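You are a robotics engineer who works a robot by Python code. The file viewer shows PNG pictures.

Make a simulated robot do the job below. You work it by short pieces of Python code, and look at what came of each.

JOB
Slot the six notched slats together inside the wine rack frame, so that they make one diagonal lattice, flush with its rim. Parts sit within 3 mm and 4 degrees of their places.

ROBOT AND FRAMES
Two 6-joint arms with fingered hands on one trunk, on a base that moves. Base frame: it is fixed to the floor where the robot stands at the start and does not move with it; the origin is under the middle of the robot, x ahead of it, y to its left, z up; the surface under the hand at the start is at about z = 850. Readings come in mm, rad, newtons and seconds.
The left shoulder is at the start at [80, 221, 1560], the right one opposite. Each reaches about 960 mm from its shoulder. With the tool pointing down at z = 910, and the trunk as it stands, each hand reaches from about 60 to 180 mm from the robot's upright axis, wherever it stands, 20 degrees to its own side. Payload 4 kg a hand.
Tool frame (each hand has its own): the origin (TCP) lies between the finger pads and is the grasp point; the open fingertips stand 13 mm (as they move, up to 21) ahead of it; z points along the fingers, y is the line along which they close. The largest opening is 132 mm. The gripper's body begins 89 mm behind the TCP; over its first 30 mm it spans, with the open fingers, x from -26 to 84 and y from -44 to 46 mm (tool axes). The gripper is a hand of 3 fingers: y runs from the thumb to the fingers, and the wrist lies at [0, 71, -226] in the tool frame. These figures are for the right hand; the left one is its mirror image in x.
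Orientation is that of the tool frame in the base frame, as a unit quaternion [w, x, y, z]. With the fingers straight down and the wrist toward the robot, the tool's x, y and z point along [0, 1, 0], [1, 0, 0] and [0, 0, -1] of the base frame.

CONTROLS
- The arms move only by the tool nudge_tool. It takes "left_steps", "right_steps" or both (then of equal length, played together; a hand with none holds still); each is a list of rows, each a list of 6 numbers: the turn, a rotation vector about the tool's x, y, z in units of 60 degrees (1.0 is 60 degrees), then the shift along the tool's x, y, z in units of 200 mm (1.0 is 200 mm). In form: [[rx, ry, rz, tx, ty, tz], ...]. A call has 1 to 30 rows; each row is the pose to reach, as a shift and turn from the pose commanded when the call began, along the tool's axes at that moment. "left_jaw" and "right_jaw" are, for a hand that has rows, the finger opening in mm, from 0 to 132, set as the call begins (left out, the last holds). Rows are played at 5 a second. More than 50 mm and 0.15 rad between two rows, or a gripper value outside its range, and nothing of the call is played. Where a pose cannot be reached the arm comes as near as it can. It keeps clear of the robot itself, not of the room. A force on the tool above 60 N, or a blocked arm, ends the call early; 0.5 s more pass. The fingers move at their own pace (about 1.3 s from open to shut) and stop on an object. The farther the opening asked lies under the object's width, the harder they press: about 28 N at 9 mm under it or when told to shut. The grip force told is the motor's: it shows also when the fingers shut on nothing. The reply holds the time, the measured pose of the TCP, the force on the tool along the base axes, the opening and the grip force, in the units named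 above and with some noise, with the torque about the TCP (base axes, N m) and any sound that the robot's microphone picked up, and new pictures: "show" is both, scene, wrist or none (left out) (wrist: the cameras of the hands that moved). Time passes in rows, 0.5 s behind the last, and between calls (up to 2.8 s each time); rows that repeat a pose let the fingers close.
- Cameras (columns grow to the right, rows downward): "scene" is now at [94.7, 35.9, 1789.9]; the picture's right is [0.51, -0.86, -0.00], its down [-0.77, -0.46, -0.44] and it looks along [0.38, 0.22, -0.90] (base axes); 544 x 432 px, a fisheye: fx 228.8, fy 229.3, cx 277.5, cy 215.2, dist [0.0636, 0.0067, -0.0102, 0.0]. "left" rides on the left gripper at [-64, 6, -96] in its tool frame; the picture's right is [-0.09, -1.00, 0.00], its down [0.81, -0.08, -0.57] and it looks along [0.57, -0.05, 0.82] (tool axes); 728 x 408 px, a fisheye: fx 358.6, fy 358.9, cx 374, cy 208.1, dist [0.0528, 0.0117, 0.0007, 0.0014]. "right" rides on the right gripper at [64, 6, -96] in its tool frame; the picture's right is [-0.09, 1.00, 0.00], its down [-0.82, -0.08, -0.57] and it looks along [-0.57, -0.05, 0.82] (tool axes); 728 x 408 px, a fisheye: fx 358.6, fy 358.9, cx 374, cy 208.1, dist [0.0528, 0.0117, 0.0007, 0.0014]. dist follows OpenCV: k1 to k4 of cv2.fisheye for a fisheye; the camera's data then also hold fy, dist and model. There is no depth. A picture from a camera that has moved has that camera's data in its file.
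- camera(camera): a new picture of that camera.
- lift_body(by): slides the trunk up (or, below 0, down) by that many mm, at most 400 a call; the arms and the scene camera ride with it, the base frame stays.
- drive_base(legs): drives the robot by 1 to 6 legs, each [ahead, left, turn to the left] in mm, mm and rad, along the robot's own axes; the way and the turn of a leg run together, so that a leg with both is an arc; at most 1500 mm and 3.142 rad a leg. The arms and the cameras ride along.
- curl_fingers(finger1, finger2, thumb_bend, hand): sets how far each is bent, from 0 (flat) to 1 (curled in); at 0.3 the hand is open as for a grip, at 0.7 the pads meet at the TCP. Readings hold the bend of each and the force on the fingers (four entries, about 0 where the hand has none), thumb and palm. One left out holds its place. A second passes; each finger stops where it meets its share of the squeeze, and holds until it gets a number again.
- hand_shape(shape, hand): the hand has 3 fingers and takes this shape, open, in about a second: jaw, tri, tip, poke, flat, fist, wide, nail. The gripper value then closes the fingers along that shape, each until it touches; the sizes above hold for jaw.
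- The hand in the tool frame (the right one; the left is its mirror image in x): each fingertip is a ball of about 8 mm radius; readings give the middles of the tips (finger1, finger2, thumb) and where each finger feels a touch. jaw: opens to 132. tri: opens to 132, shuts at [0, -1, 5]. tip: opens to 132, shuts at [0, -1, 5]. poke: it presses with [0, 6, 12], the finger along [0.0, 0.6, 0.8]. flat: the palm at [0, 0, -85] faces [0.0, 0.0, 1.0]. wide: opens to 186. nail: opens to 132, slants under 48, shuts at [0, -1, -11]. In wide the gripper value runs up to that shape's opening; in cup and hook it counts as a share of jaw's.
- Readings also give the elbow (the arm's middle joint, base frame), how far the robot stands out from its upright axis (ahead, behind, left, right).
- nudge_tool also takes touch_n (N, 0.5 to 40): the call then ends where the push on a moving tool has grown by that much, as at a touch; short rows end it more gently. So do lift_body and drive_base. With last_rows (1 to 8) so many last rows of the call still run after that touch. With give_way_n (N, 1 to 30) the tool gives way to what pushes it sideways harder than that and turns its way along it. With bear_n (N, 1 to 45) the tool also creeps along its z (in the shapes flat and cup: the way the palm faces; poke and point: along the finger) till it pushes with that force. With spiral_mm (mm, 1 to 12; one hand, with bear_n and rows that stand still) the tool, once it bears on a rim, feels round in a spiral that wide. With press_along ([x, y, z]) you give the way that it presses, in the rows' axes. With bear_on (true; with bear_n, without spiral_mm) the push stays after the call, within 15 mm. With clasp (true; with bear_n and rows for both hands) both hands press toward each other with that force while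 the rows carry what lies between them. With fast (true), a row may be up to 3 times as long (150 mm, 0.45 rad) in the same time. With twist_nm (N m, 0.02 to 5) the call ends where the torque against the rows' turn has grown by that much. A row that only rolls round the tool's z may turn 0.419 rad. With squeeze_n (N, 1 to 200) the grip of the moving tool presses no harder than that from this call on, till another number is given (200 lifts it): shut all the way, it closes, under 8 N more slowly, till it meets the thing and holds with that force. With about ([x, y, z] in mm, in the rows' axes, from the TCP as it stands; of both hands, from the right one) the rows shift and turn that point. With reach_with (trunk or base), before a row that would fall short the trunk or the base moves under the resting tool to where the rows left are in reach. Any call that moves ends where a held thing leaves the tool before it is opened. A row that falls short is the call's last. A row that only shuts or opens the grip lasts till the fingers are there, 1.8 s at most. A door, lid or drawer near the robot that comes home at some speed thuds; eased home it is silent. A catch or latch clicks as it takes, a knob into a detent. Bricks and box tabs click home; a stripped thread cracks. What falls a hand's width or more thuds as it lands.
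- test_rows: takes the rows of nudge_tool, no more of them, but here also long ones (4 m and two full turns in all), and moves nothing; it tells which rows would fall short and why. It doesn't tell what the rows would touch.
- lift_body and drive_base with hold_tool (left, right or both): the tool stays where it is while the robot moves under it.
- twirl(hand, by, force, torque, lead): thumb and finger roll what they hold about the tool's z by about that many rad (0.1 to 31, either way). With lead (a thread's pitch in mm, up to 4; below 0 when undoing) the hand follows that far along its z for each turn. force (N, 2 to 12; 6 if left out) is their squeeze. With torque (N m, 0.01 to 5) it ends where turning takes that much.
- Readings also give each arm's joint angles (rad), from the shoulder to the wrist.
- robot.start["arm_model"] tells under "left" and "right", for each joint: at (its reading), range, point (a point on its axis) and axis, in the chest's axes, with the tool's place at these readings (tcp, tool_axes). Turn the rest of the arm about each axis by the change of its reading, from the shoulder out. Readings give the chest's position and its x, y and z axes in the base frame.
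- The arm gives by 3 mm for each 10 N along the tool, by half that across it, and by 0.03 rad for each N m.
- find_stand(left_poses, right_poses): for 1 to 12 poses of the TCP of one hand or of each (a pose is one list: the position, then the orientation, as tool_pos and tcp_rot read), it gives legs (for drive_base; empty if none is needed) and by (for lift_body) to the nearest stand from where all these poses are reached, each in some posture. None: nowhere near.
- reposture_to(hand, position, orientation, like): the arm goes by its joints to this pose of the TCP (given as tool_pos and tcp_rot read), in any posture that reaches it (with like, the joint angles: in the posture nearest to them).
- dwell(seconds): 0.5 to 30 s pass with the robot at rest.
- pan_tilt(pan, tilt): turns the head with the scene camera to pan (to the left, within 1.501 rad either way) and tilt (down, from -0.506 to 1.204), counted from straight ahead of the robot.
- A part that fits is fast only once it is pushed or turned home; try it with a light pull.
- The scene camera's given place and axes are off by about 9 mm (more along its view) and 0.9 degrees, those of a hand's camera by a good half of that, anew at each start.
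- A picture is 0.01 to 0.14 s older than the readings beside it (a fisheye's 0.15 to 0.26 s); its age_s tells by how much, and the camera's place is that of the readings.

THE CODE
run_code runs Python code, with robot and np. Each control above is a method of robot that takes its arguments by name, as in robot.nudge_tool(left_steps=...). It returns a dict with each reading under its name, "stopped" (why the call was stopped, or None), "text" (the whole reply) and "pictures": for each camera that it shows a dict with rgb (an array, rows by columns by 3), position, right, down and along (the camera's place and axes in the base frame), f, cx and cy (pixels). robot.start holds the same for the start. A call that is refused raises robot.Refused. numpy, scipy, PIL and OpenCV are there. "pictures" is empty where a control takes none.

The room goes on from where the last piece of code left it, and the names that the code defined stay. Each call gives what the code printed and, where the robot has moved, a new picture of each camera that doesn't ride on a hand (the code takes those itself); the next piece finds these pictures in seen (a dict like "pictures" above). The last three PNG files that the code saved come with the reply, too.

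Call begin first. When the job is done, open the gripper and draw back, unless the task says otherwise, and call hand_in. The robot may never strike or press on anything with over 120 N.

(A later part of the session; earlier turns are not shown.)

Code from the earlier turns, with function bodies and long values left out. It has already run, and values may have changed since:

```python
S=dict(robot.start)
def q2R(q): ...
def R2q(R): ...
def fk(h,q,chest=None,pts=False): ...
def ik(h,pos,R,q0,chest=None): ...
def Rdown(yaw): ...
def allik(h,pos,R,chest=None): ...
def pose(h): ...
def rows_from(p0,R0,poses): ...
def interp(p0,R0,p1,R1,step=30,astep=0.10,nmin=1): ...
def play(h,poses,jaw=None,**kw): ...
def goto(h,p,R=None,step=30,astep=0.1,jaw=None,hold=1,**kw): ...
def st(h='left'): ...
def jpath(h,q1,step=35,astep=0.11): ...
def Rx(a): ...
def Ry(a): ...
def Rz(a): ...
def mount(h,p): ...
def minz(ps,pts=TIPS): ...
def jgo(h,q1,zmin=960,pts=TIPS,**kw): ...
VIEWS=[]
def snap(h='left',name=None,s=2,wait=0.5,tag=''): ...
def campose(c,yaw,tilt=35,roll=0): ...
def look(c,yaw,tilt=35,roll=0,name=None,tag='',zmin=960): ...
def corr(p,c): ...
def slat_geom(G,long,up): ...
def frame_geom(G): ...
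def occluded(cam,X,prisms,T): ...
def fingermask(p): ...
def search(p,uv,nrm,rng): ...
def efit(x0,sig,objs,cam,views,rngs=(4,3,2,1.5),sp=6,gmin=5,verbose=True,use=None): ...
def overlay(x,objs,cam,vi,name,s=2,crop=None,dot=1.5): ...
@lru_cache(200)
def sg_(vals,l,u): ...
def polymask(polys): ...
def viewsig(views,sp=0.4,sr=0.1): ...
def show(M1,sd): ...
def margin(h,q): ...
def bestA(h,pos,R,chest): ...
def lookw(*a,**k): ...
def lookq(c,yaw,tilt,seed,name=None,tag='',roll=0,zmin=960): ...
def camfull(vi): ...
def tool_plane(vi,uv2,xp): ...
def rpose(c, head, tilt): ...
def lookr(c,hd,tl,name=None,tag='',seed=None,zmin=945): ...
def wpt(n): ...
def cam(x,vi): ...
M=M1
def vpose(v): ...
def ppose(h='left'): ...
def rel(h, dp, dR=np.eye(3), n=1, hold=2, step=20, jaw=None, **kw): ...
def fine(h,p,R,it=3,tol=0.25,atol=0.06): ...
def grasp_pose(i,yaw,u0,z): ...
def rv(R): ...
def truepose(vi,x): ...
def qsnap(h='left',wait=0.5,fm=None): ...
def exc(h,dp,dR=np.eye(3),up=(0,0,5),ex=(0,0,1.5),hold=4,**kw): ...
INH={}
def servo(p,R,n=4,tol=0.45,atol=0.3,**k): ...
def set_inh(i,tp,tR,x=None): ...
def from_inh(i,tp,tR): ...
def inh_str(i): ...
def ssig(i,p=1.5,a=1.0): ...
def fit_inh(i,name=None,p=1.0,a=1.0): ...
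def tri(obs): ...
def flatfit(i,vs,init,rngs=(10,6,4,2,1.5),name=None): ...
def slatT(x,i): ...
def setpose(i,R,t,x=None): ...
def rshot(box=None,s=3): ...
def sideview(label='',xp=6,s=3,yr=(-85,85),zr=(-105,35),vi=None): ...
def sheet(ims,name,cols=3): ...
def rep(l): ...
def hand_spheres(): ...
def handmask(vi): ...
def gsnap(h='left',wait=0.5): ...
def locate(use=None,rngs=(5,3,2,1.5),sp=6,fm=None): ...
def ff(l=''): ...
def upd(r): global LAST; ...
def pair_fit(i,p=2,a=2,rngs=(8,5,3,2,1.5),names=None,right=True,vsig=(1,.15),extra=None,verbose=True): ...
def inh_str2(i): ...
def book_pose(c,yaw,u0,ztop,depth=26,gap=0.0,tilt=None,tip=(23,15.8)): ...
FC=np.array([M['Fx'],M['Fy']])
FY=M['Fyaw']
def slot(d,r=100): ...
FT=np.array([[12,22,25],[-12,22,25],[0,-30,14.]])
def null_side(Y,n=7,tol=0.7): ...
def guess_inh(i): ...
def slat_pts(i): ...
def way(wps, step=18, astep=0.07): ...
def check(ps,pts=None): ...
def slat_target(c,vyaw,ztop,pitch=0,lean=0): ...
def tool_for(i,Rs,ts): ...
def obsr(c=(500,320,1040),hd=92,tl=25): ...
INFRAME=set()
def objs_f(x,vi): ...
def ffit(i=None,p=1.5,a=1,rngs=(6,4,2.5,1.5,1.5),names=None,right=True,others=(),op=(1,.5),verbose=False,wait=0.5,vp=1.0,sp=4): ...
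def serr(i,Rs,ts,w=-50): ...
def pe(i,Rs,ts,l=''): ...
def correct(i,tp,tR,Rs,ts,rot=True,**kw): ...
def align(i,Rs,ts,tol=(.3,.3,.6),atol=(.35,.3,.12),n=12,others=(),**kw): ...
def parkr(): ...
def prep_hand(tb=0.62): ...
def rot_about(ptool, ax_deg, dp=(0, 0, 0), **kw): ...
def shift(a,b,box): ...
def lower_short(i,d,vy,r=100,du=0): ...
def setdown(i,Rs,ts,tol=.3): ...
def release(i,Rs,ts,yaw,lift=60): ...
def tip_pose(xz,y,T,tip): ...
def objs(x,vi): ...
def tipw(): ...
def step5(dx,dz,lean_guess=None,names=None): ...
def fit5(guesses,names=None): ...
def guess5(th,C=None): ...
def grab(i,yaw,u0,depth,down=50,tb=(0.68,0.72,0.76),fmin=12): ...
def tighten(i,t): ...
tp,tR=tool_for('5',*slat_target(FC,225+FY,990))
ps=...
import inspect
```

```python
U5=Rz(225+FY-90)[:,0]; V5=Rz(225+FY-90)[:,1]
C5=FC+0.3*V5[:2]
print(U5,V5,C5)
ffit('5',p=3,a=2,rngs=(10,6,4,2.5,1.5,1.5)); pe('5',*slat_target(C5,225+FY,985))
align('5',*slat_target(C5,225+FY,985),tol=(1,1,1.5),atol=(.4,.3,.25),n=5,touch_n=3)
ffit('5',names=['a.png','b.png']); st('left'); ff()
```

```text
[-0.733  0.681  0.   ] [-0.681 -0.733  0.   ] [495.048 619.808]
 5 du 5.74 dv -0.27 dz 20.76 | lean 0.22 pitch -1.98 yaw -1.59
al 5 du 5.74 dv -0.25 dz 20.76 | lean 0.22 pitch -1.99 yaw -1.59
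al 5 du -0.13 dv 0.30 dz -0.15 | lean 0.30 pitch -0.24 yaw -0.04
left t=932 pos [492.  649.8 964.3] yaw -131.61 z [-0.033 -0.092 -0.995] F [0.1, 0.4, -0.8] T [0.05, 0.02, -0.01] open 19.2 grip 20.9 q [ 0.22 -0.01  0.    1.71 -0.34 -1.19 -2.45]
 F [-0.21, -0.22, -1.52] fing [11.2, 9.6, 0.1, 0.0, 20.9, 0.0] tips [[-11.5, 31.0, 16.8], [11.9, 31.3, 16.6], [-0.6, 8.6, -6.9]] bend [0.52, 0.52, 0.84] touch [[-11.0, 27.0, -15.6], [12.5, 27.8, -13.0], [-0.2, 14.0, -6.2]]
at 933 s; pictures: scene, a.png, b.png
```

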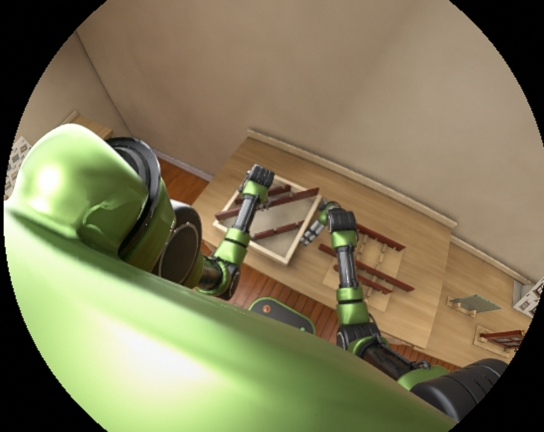

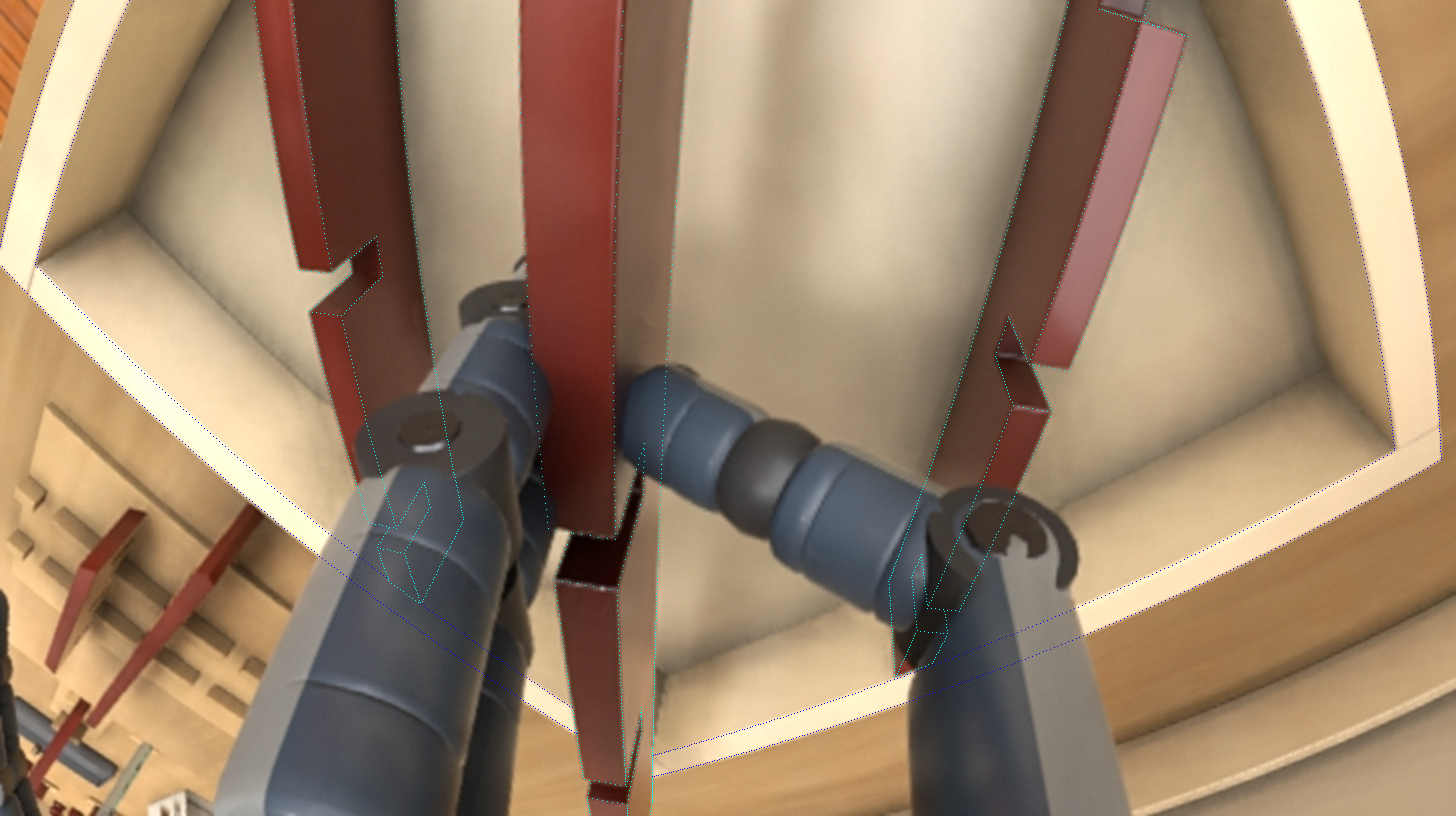

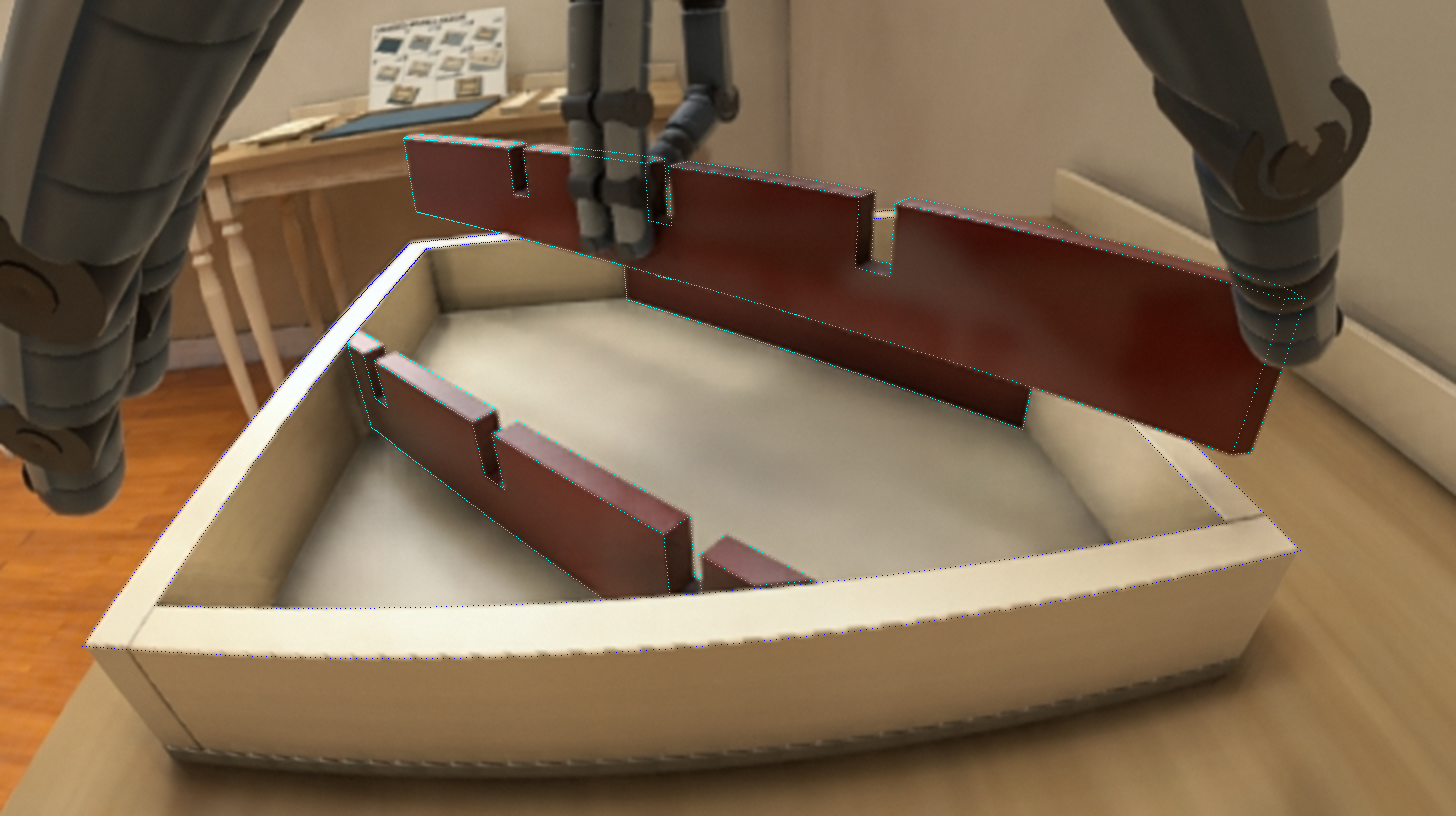

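```python
r=rel('left',[0,0,-22],step=6,touch_n=2); print(r['stopped']); ff()
ok=align('5',*slat_target(FC,225+FY,962),tol=(.35,.35,1.0),atol=(.45,.3,.1),n=8,touch_n=2); print(ok)
ffit('5',names=['a.png','b.png']); pe('5',*slat_target(FC,225+FY,962))
```

```text
None
 F [-0.09, 0.26, -1.82] fing [11.3, 9.6, 0.0, 0.0, 20.9, 0.1] tips [[-11.5, 31.0, 16.8], [11.9, 31.3, 16.6], [-0.6, 8.6, -6.9]] bend [0.52, 0.52, 0.84] touch [[-11.0, 27.2, -15.3], [11.9, 27.2, -14.2], [0.3, 13.7, -6.0]]
al 5 du -0.12 dv 0.30 dz 1.03 | lean 0.35 pitch -0.27 yaw -0.09
al 5 du -0.05 dv -0.00 dz 0.58 | lean 0.45 pitch -0.22 yaw -0.17
al 5 du -0.19 dv -0.32 dz -0.66 | lean -0.08 pitch 0.12 yaw 0.14
al 5 du 0.13 dv 0.40 dz -0.10 | lean -0.08 pitch 0.11 yaw 0.14
al 5 du -0.54 dv 0.62 dz 0.48 | lean -0.04 pitch 0.03 yaw -0.38
al 5 du 0.03 dv -1.08 dz 0.04 | lean -0.04 pitch -0.06 yaw 0.12
al 5 du 0.40 dv -0.31 dz -0.43 | lean -0.05 pitch -0.06 yaw 0.13
al 5 du -0.21 dv 0.73 dz 0.16 | lean -0.07 pitch -0.05 yaw 0.11
al 5 du -0.15 dv 0.21 dz 0.22 | lean -0.07 pitch -0.07 yaw 0.11
False
 5 du 0.07 dv 0.70 dz -0.06 | lean -0.07 pitch -0.07 yaw 0.12
at 949 s; pictures: scene, a.png, b.png
```

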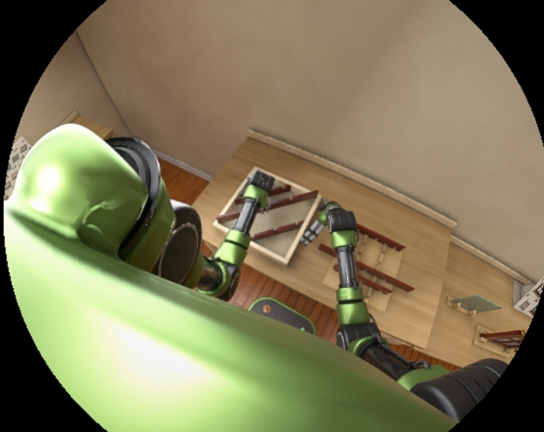

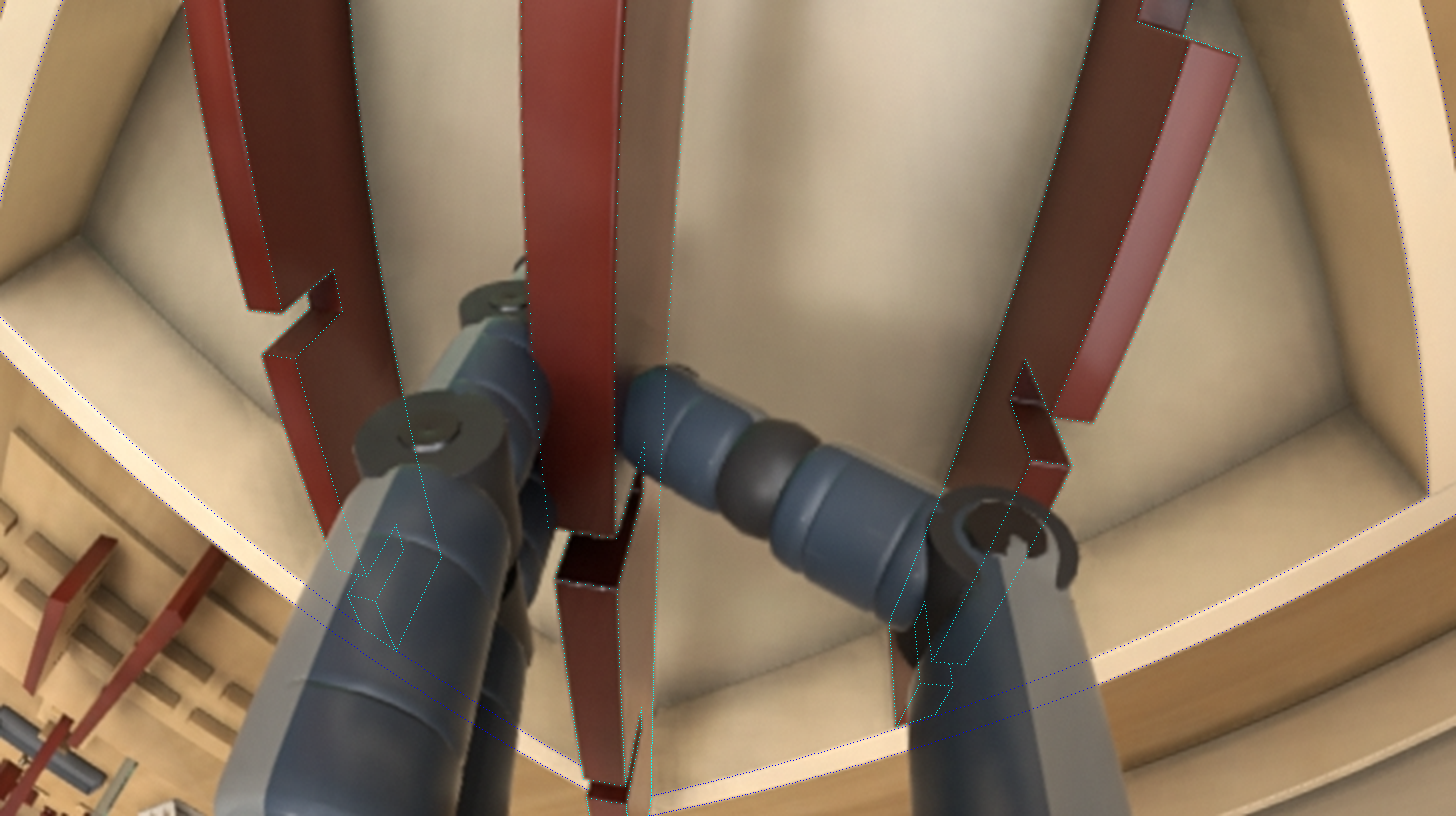

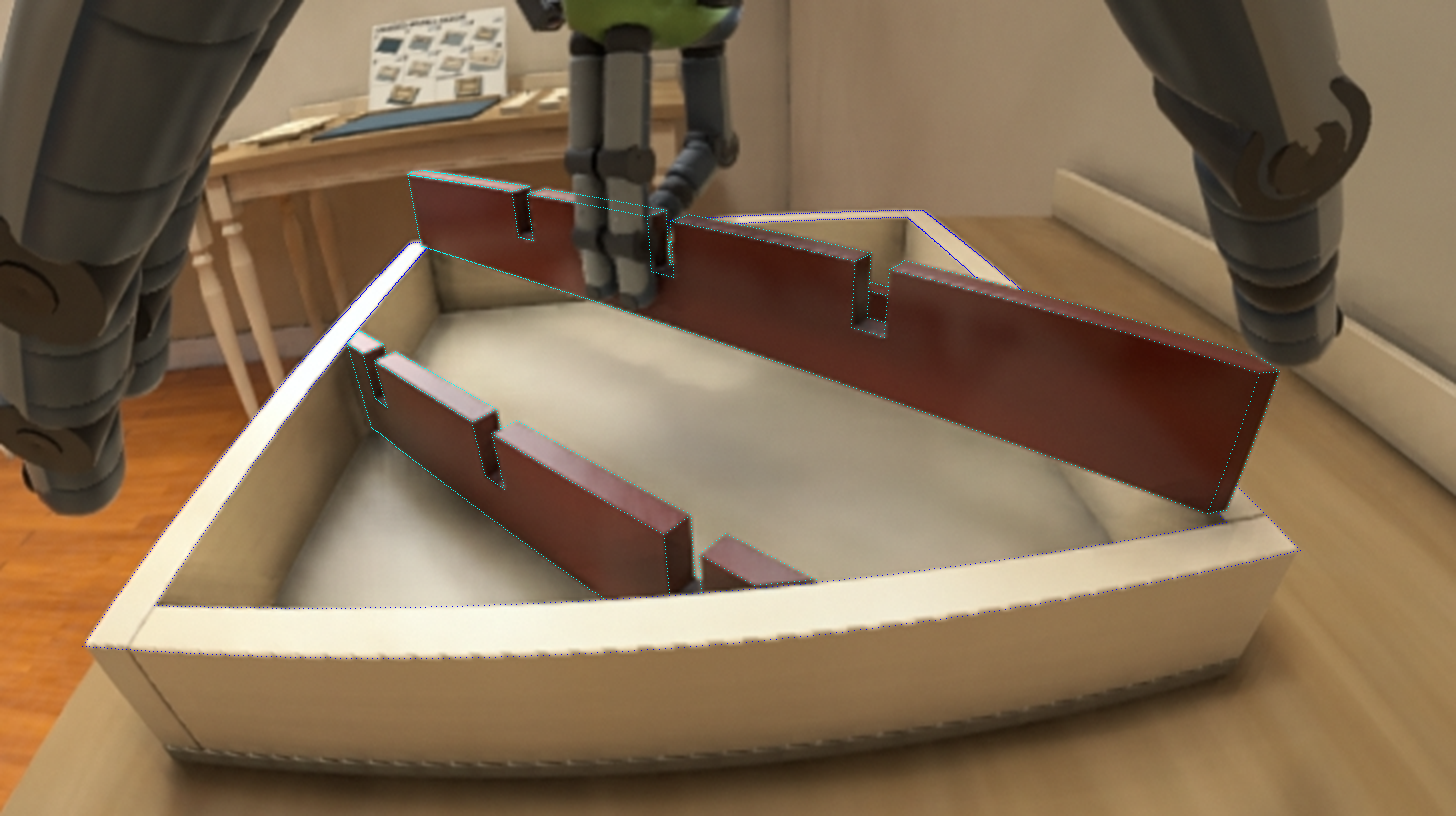

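```python
ok=align('5',*slat_target(FC,225+FY,961),tol=(.35,.35,1.0),atol=(.6,.4,.2),n=6,touch_n=2); print(ok)
ffit('5'); d,a=pe('5',*slat_target(FC,225+FY,961))
if abs(d[0])<.45 and abs(d[1])<.45:
    r=rel('left',[0,0,-7],step=1.5,touch_n=2); print(r['stopped']); ff()
ffit('5',names=['a.png','b.png']); pe('5',*slat_target(FC,225+FY,958.4))
```

```text
al 5 du 0.11 dv 0.91 dz 0.84 | lean -0.12 pitch -0.09 yaw 0.18
al 5 du -0.07 dv -0.30 dz 0.38 | lean -0.07 pitch -0.06 yaw 0.11
True
 5 du -0.08 dv -0.29 dz 0.36 | lean -0.05 pitch -0.07 yaw 0.11
None
 F [0.11, 0.08, -1.66] fing [11.3, 9.8, 0.1, 0.0, 21.0, 0.1] tips [[-11.5, 31.0, 16.8], [11.9, 31.3, 16.6], [-0.6, 8.6, -6.9]] bend [0.52, 0.52, 0.84] touch [[-11.1, 27.8, -15.0], [13.0, 27.4, -13.3], [0.1, 13.7, -5.9]]
 5 du -0.14 dv 0.14 dz -3.99 | lean -0.05 pitch -0.07 yaw 0.09
at 955 s; pictures: scene, a.png, b.png
```

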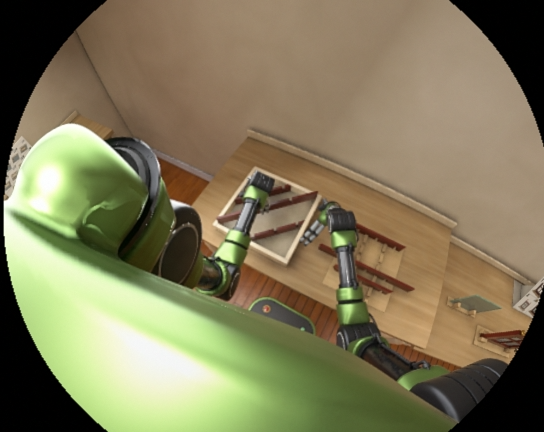

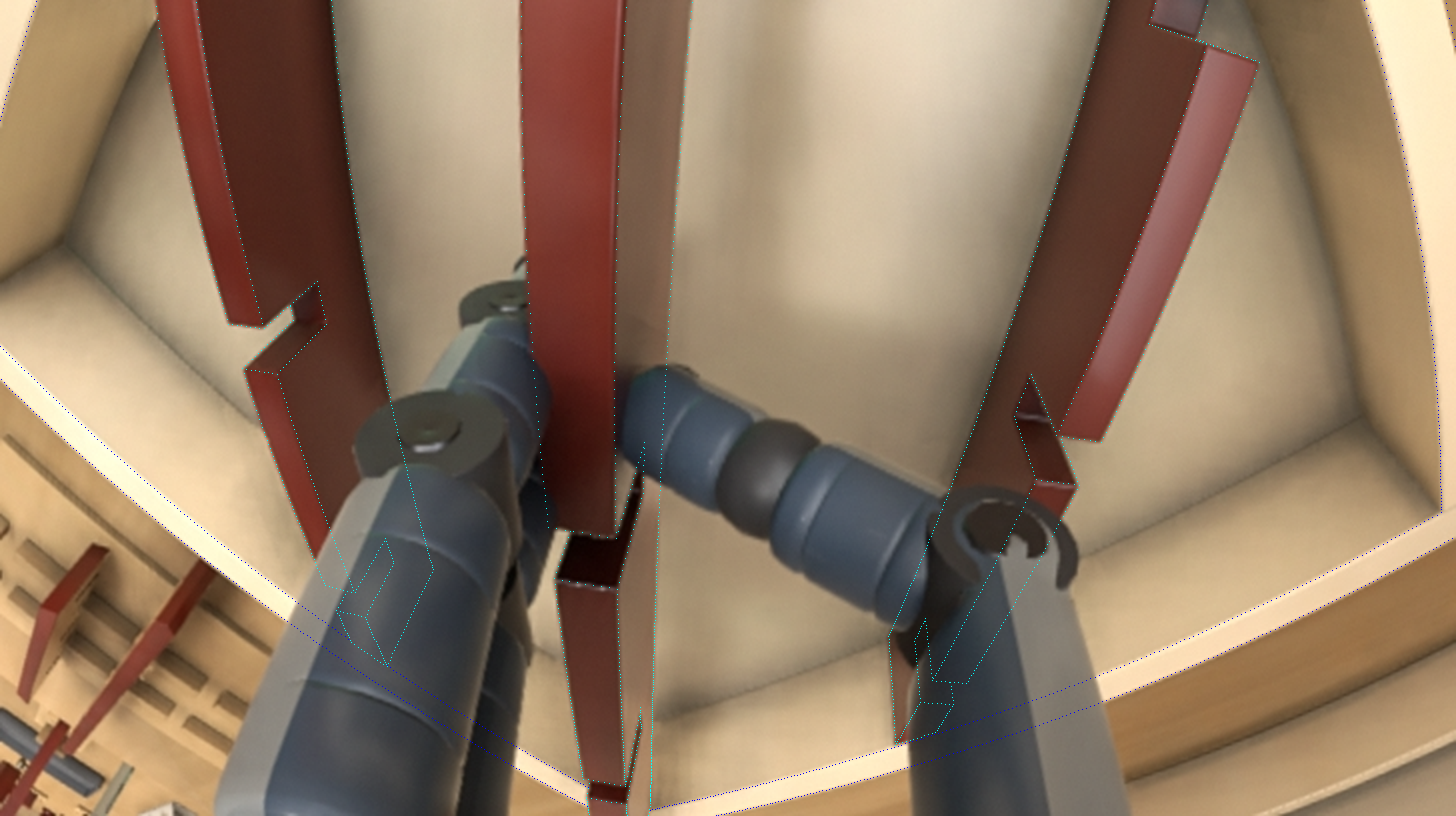

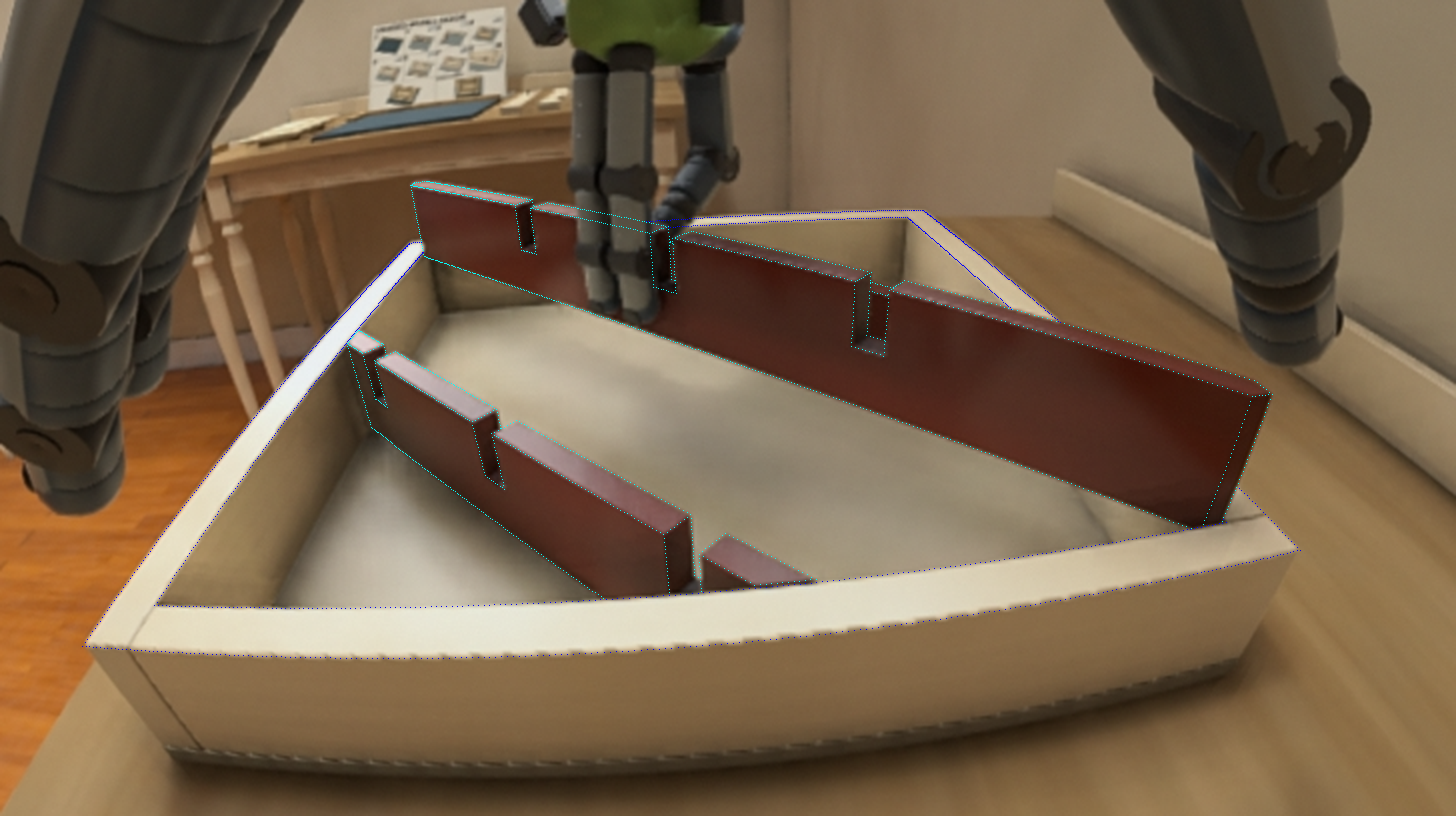

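```python
for zt in (942,929,917,911):
    tp,tR,vs=ffit('5'); Rs,ts=slat_target(C5,225+FY,zt); d,a=pe('5',Rs,ts)
    r=rel('left',Rs@[-d[0],-d[1],-d[2]],step=3,touch_n=3); print(r['stopped']); ff()
    if r['stopped']: break
ffit('5',names=['a.png','b.png']); pe('5',*slat_target(C5,225+FY,908.8))
```

```text
5 du -0.14 dv -0.17 dz 12.41 | lean -0.06 pitch -0.07 yaw 0.10
None
 F [0.21, 0.05, -1.41] fing [11.3, 9.8, 0.0, 0.0, 20.9, 0.1] tips [[-11.5, 31.0, 16.8], [11.9, 31.3, 16.6], [-0.6, 8.6, -6.9]] bend [0.52, 0.52, 0.84] touch [[-11.1, 27.0, -15.3], [12.2, 27.3, -13.8], [-0.5, 13.8, -5.7]]
 5 du 0.51 dv -0.34 dz 13.32 | lean -0.15 pitch -0.12 yaw 0.09
None
 F [0.21, 0.11, -1.84] fing [11.3, 9.7, 0.1, 0.1, 21.1, 0.1] tips [[-11.5, 31.0, 16.8], [11.9, 31.3, 16.6], [-0.6, 8.6, -6.9]] bend [0.52, 0.52, 0.84] touch [[-11.8, 26.8, -15.1], [12.6, 27.6, -13.6], [0.0, 15.0, -6.1]]
 5 du -0.51 dv 0.38 dz 11.51 | lean -0.32 pitch -0.16 yaw 0.16
None
 F [-0.09, -0.24, -1.8] fing [11.3, 9.6, 0.1, 0.0, 21.0, 0.1] tips [[-11.5, 31.0, 16.8], [11.9, 31.3, 16.6], [-0.6, 8.6, -6.9]] bend [0.52, 0.52, 0.84] touch [[-10.7, 26.9, -15.3], [12.5, 28.1, -13.7], [0.5, 15.3, -5.8]]
 5 du -0.08 dv 0.26 dz 6.07 | lean -0.09 pitch -0.04 yaw -0.10
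None
 F [-0.06, 0.3, -1.62] fing [11.3, 9.7, 0.0, 0.0, 21.0, 0.0] tips [[-11.5, 31.0, 16.8], [11.9, 31.3, 16.6], [-0.6, 8.6, -6.9]] bend [0.52, 0.52, 0.84] touch [[-11.4, 27.2, -14.3], [10.8, 27.9, -13.8], [1.1, 14.3, -6.7]]
 5 du 0.09 dv -0.02 dz 2.19 | lean -0.01 pitch -0.06 yaw -0.11
at 967 s; pictures: scene, a.png, b.png
```

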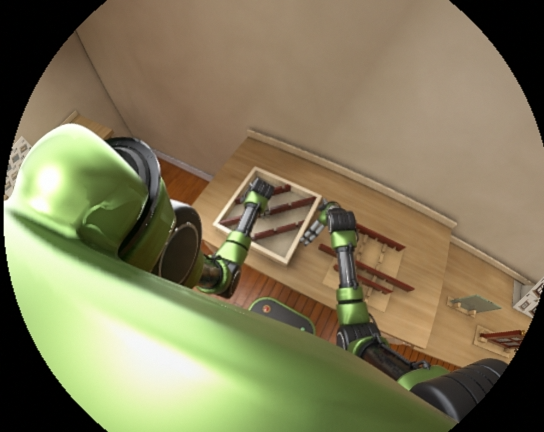

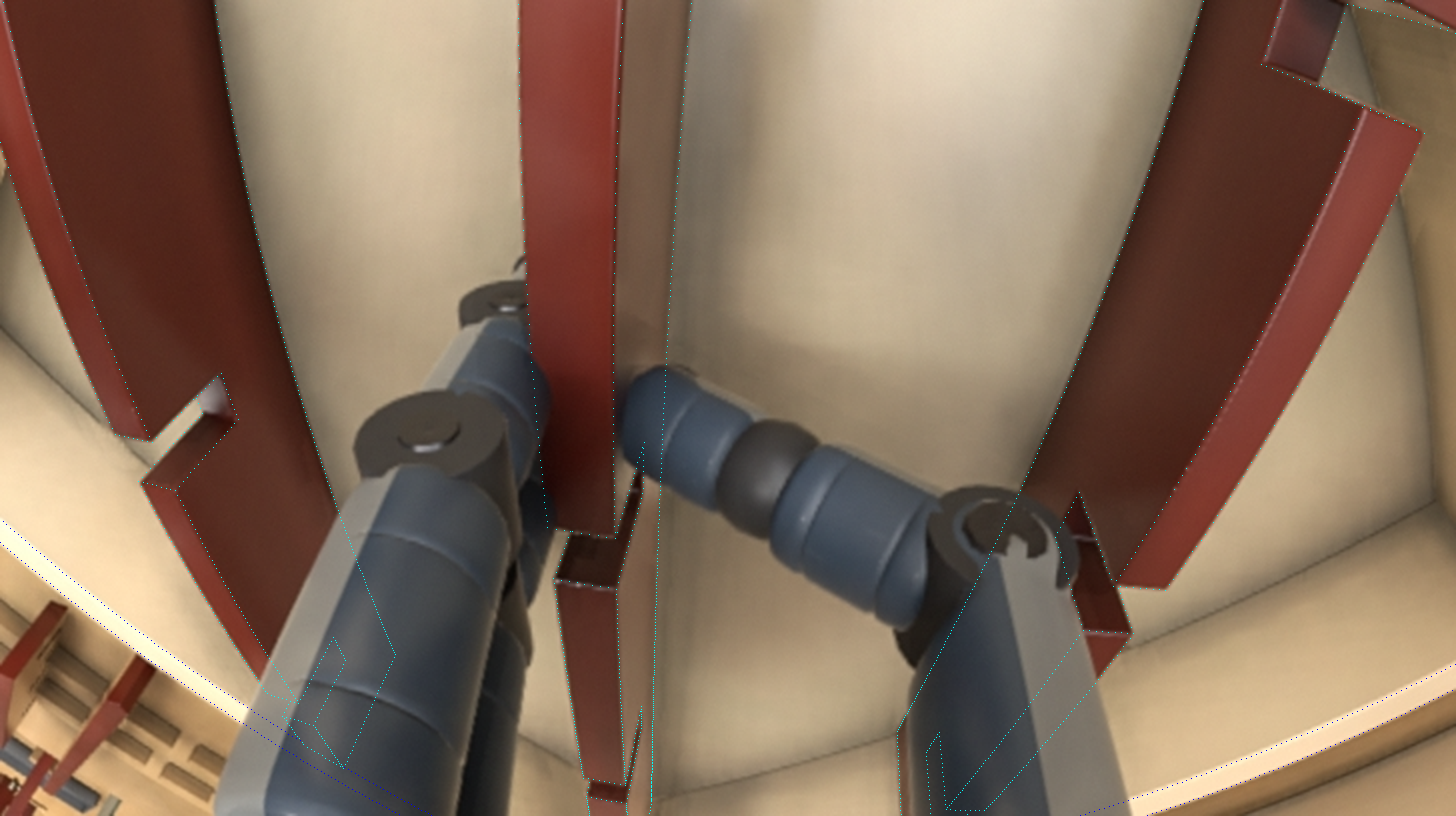

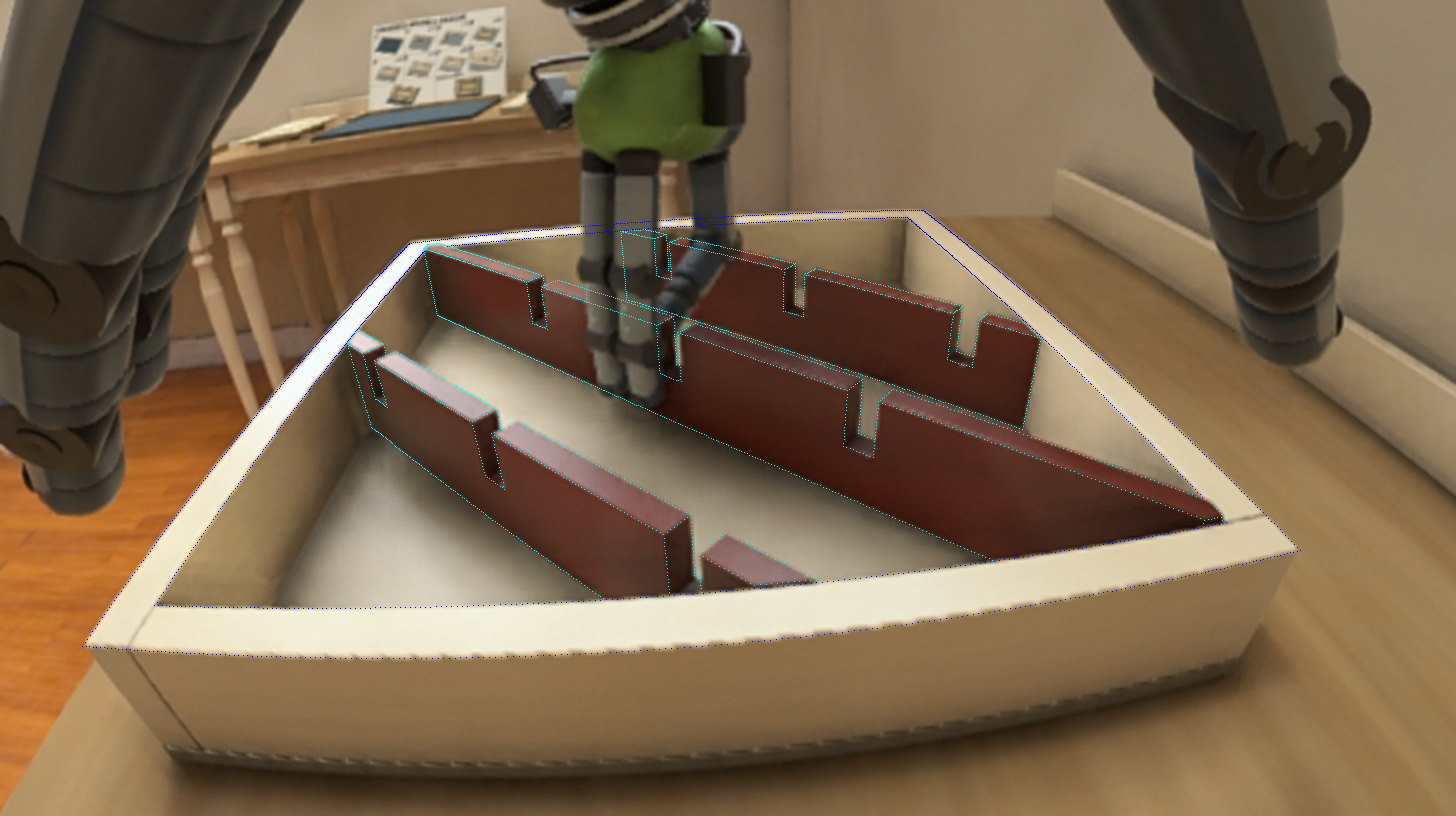

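```python
Rs,ts=slat_target(C5,225+FY,908.8)
setdown('5',Rs,ts)
Y=Rdown(227.1)[:,1]; b=S['left_bend'][2]; print(b)
upd(robot.curl_fingers(thumb_bend=0.815,hand='left')); ff('r1')
INH5=INH.pop('5'); INFRAME.add('5'); ffit('5',p=1,a=.5); pe('5',Rs,ts)
```

```text
5 du 0.08 dv -0.02 dz 2.19 | lean -0.02 pitch -0.07 yaw -0.10
[0.13, 0.09, -1.37]
 5 du 0.04 dv -0.22 dz 1.73 | lean 0.12 pitch 0.01 yaw -0.22
[0.1, 0.02, -1.49]
 5 du 0.16 dv -0.47 dz 0.37 | lean -0.00 pitch -0.09 yaw -0.05
[0.14, -0.08, -1.64]
 5 du -0.41 dv 0.26 dz -0.26 | lean 0.07 pitch -0.06 yaw 0.01
[0.21, -0.15, -1.45]
 5 du -0.43 dv 0.22 dz -0.26 | lean 0.13 pitch -0.05 yaw -0.02
[-0.08, -0.37, -0.76]
 5 du 0.02 dv -0.04 dz -0.28 | lean 0.09 pitch -0.05 yaw -0.03
[0.83, -0.96, 2.1]
0.84
r1 F [-1.45, -1.13, 0.52] fing [1.0, 0.7, 0.0, 0.0, 0.1, 0.0] tips [[-11.8, 31.9, 16.7], [11.5, 31.9, 15.8], [-0.3, 4.1, -3.3]] bend [0.51, 0.52, 0.8] touch [[-11.2, 26.1, -16.7], [11.7, 26.3, -14.8], None]
 5 du 0.15 dv -0.22 dz -0.20 | lean 1.02 pitch -0.04 yaw 0.13
at 982 s; pictures: scene
```

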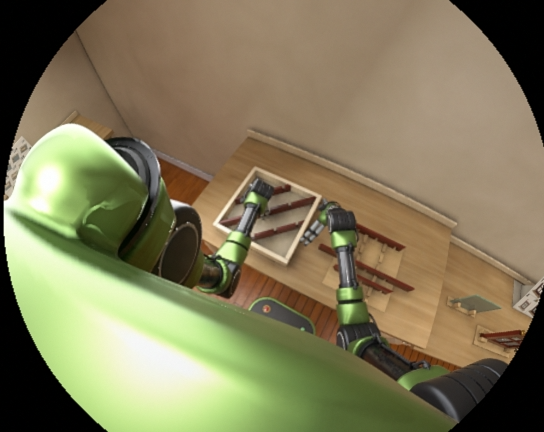

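```python
upd(robot.curl_fingers(thumb_bend=0.75,hand='left'))
rel('left',Y*3,step=1.5); ff(); ffit('5',p=1,a=.5); pe('5',Rs,ts)
upd(robot.curl_fingers(thumb_bend=0.63,hand='left'))
rel('left',Y*4,step=2); ff()
r=rel('left',[0,0,70],step=10,touch_n=3); print(r['stopped']); ffit('5',p=1,a=.5,others=('1','4'),names=['a.png','b.png'])
def report(ids=None):
    T={'1':(slot(227),47.11),'4':(slot(47),227.11),'5':(FC,227.11),'2':(slot(137),317.11),'6':(slot(317),137.11),'3':(FC,Y3 if 'Y3' in globals() else 317.11)}
    A=Rz(47.11)[:2,0]; B=Rz(137.11)[:2,0]
    for j in ids or sorted(INFRAME):
        R,t=slatT(M,j); e=t[:2]-FC; dy=(M[j+'yaw']-T[j][1]+90)%180-90
        print(j,'a %.2f b %.2f top %.2f yaw %.2f lean %.2f pitch %.2f'%(e@A,e@B,t[2],dy,M[j+'lean'],M[j+'pitch']))
report()
```

```text
STOPPED: stopped in row 4 (left hand): the held thing left the tool; the commanded pose is now the measured one
 F [-0.19, -0.25, 0.07] fing [0.2, 0.0, 0.1, 0.1, 0.0, 0.0] tips [[-11.7, 30.5, 16.4], [11.5, 30.7, 16.1], [-0.5, -1.7, 1.6]] bend [0.52, 0.52, 0.75] touch None
 5 du 0.09 dv -0.12 dz -0.25 | lean 0.82 pitch 0.01 yaw 0.03
 F [0.17, -0.33, -0.01] fing [0.0, 0.0, 0.0, 0.0, 0.0, 0.0] tips [[-11.7, 30.5, 16.4], [11.5, 30.7, 16.1], [-0.3, -20.7, 4.3]] bend [0.52, 0.52, 0.63] touch None
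None
1 a -100.20 b -0.47 top 908.86 yaw -0.13 lean -0.32 pitch -0.08
4 a 99.75 b -0.55 top 908.30 yaw -0.16 lean 0.39 pitch -0.02
5 a -0.02 b -0.13 top 908.48 yaw -0.02 lean 0.04 pitch -0.02
at 992 s; pictures: scene, a.png, b.png
```

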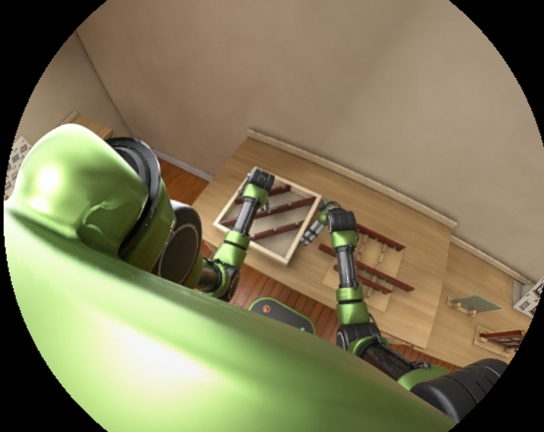

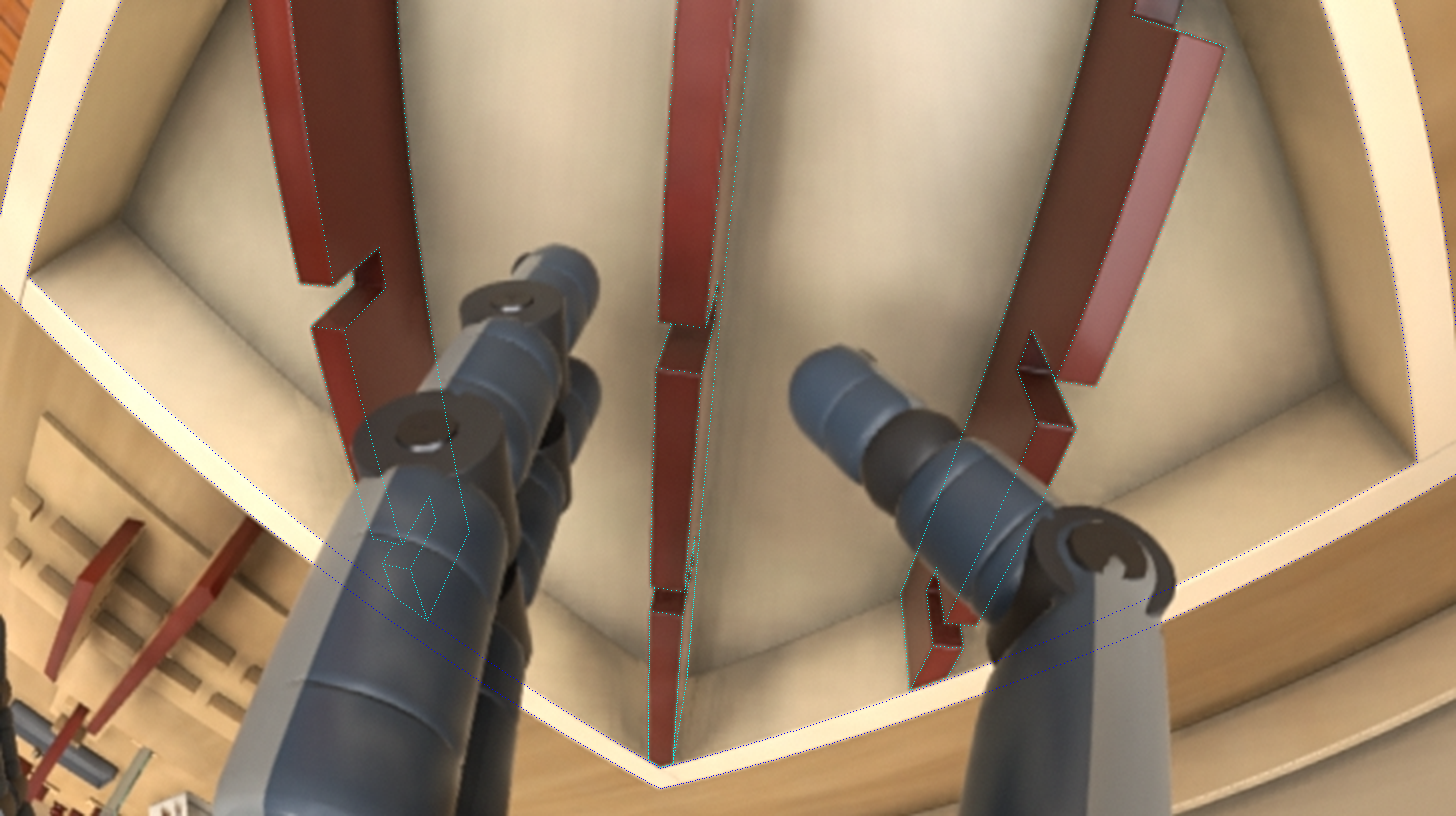

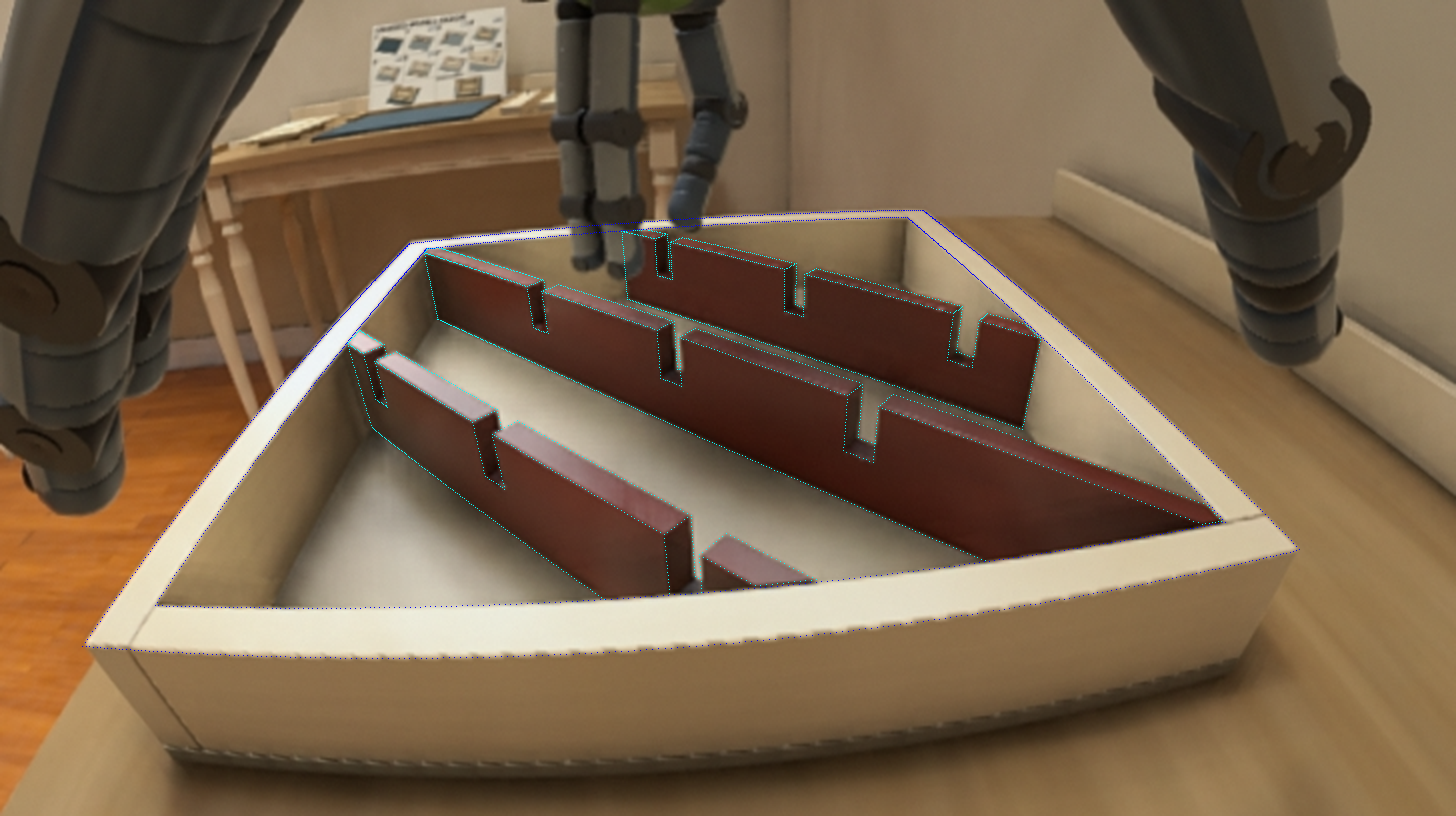

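```python
VS0=[len(VIEWS)-2,len(VIEWS)-1]
p,R=pose('left')
ps=way([((480,630,1040),240,20),((470,630,1040),280,25),((470,640,1020),317,15)])
if check(ps,FT): play('left',ps+[ps[-1]])
st('left')
tp,tR,vs=ffit(None,others=('1','4','5'),names=['a.png',None]); report(); VS0+=vs[:1]
print(S['chest position'] if 'chest position' in S else [k for k in S])
```

```text
ik worst 15.2 margin 0.00 q end [ 0.25  0.07  0.    1.76 -0.4  -2.01 -1.15] minz 999 x range 451..504
left t=992 pos [488.5 645.4 958.3] yaw -131.73 z [-0.024 -0.091 -0.996] F [0.5, 0.2, 0.0] T [-0.01, -0.03, 0.02] open 39.1 grip 0.0 q [ 0.21 -0.03  0.    1.71 -0.35 -1.16 -2.44]
1 a -100.22 b -0.49 top 908.86 yaw -0.13 lean -0.37 pitch -0.08
4 a 99.82 b -0.76 top 908.30 yaw -0.16 lean 0.53 pitch -0.02
5 a -0.04 b -0.13 top 908.48 yaw -0.03 lean -0.05 pitch -0.02
[2.5, 316.6, 1565.7]
at 993 s; pictures: scene, a.png
```

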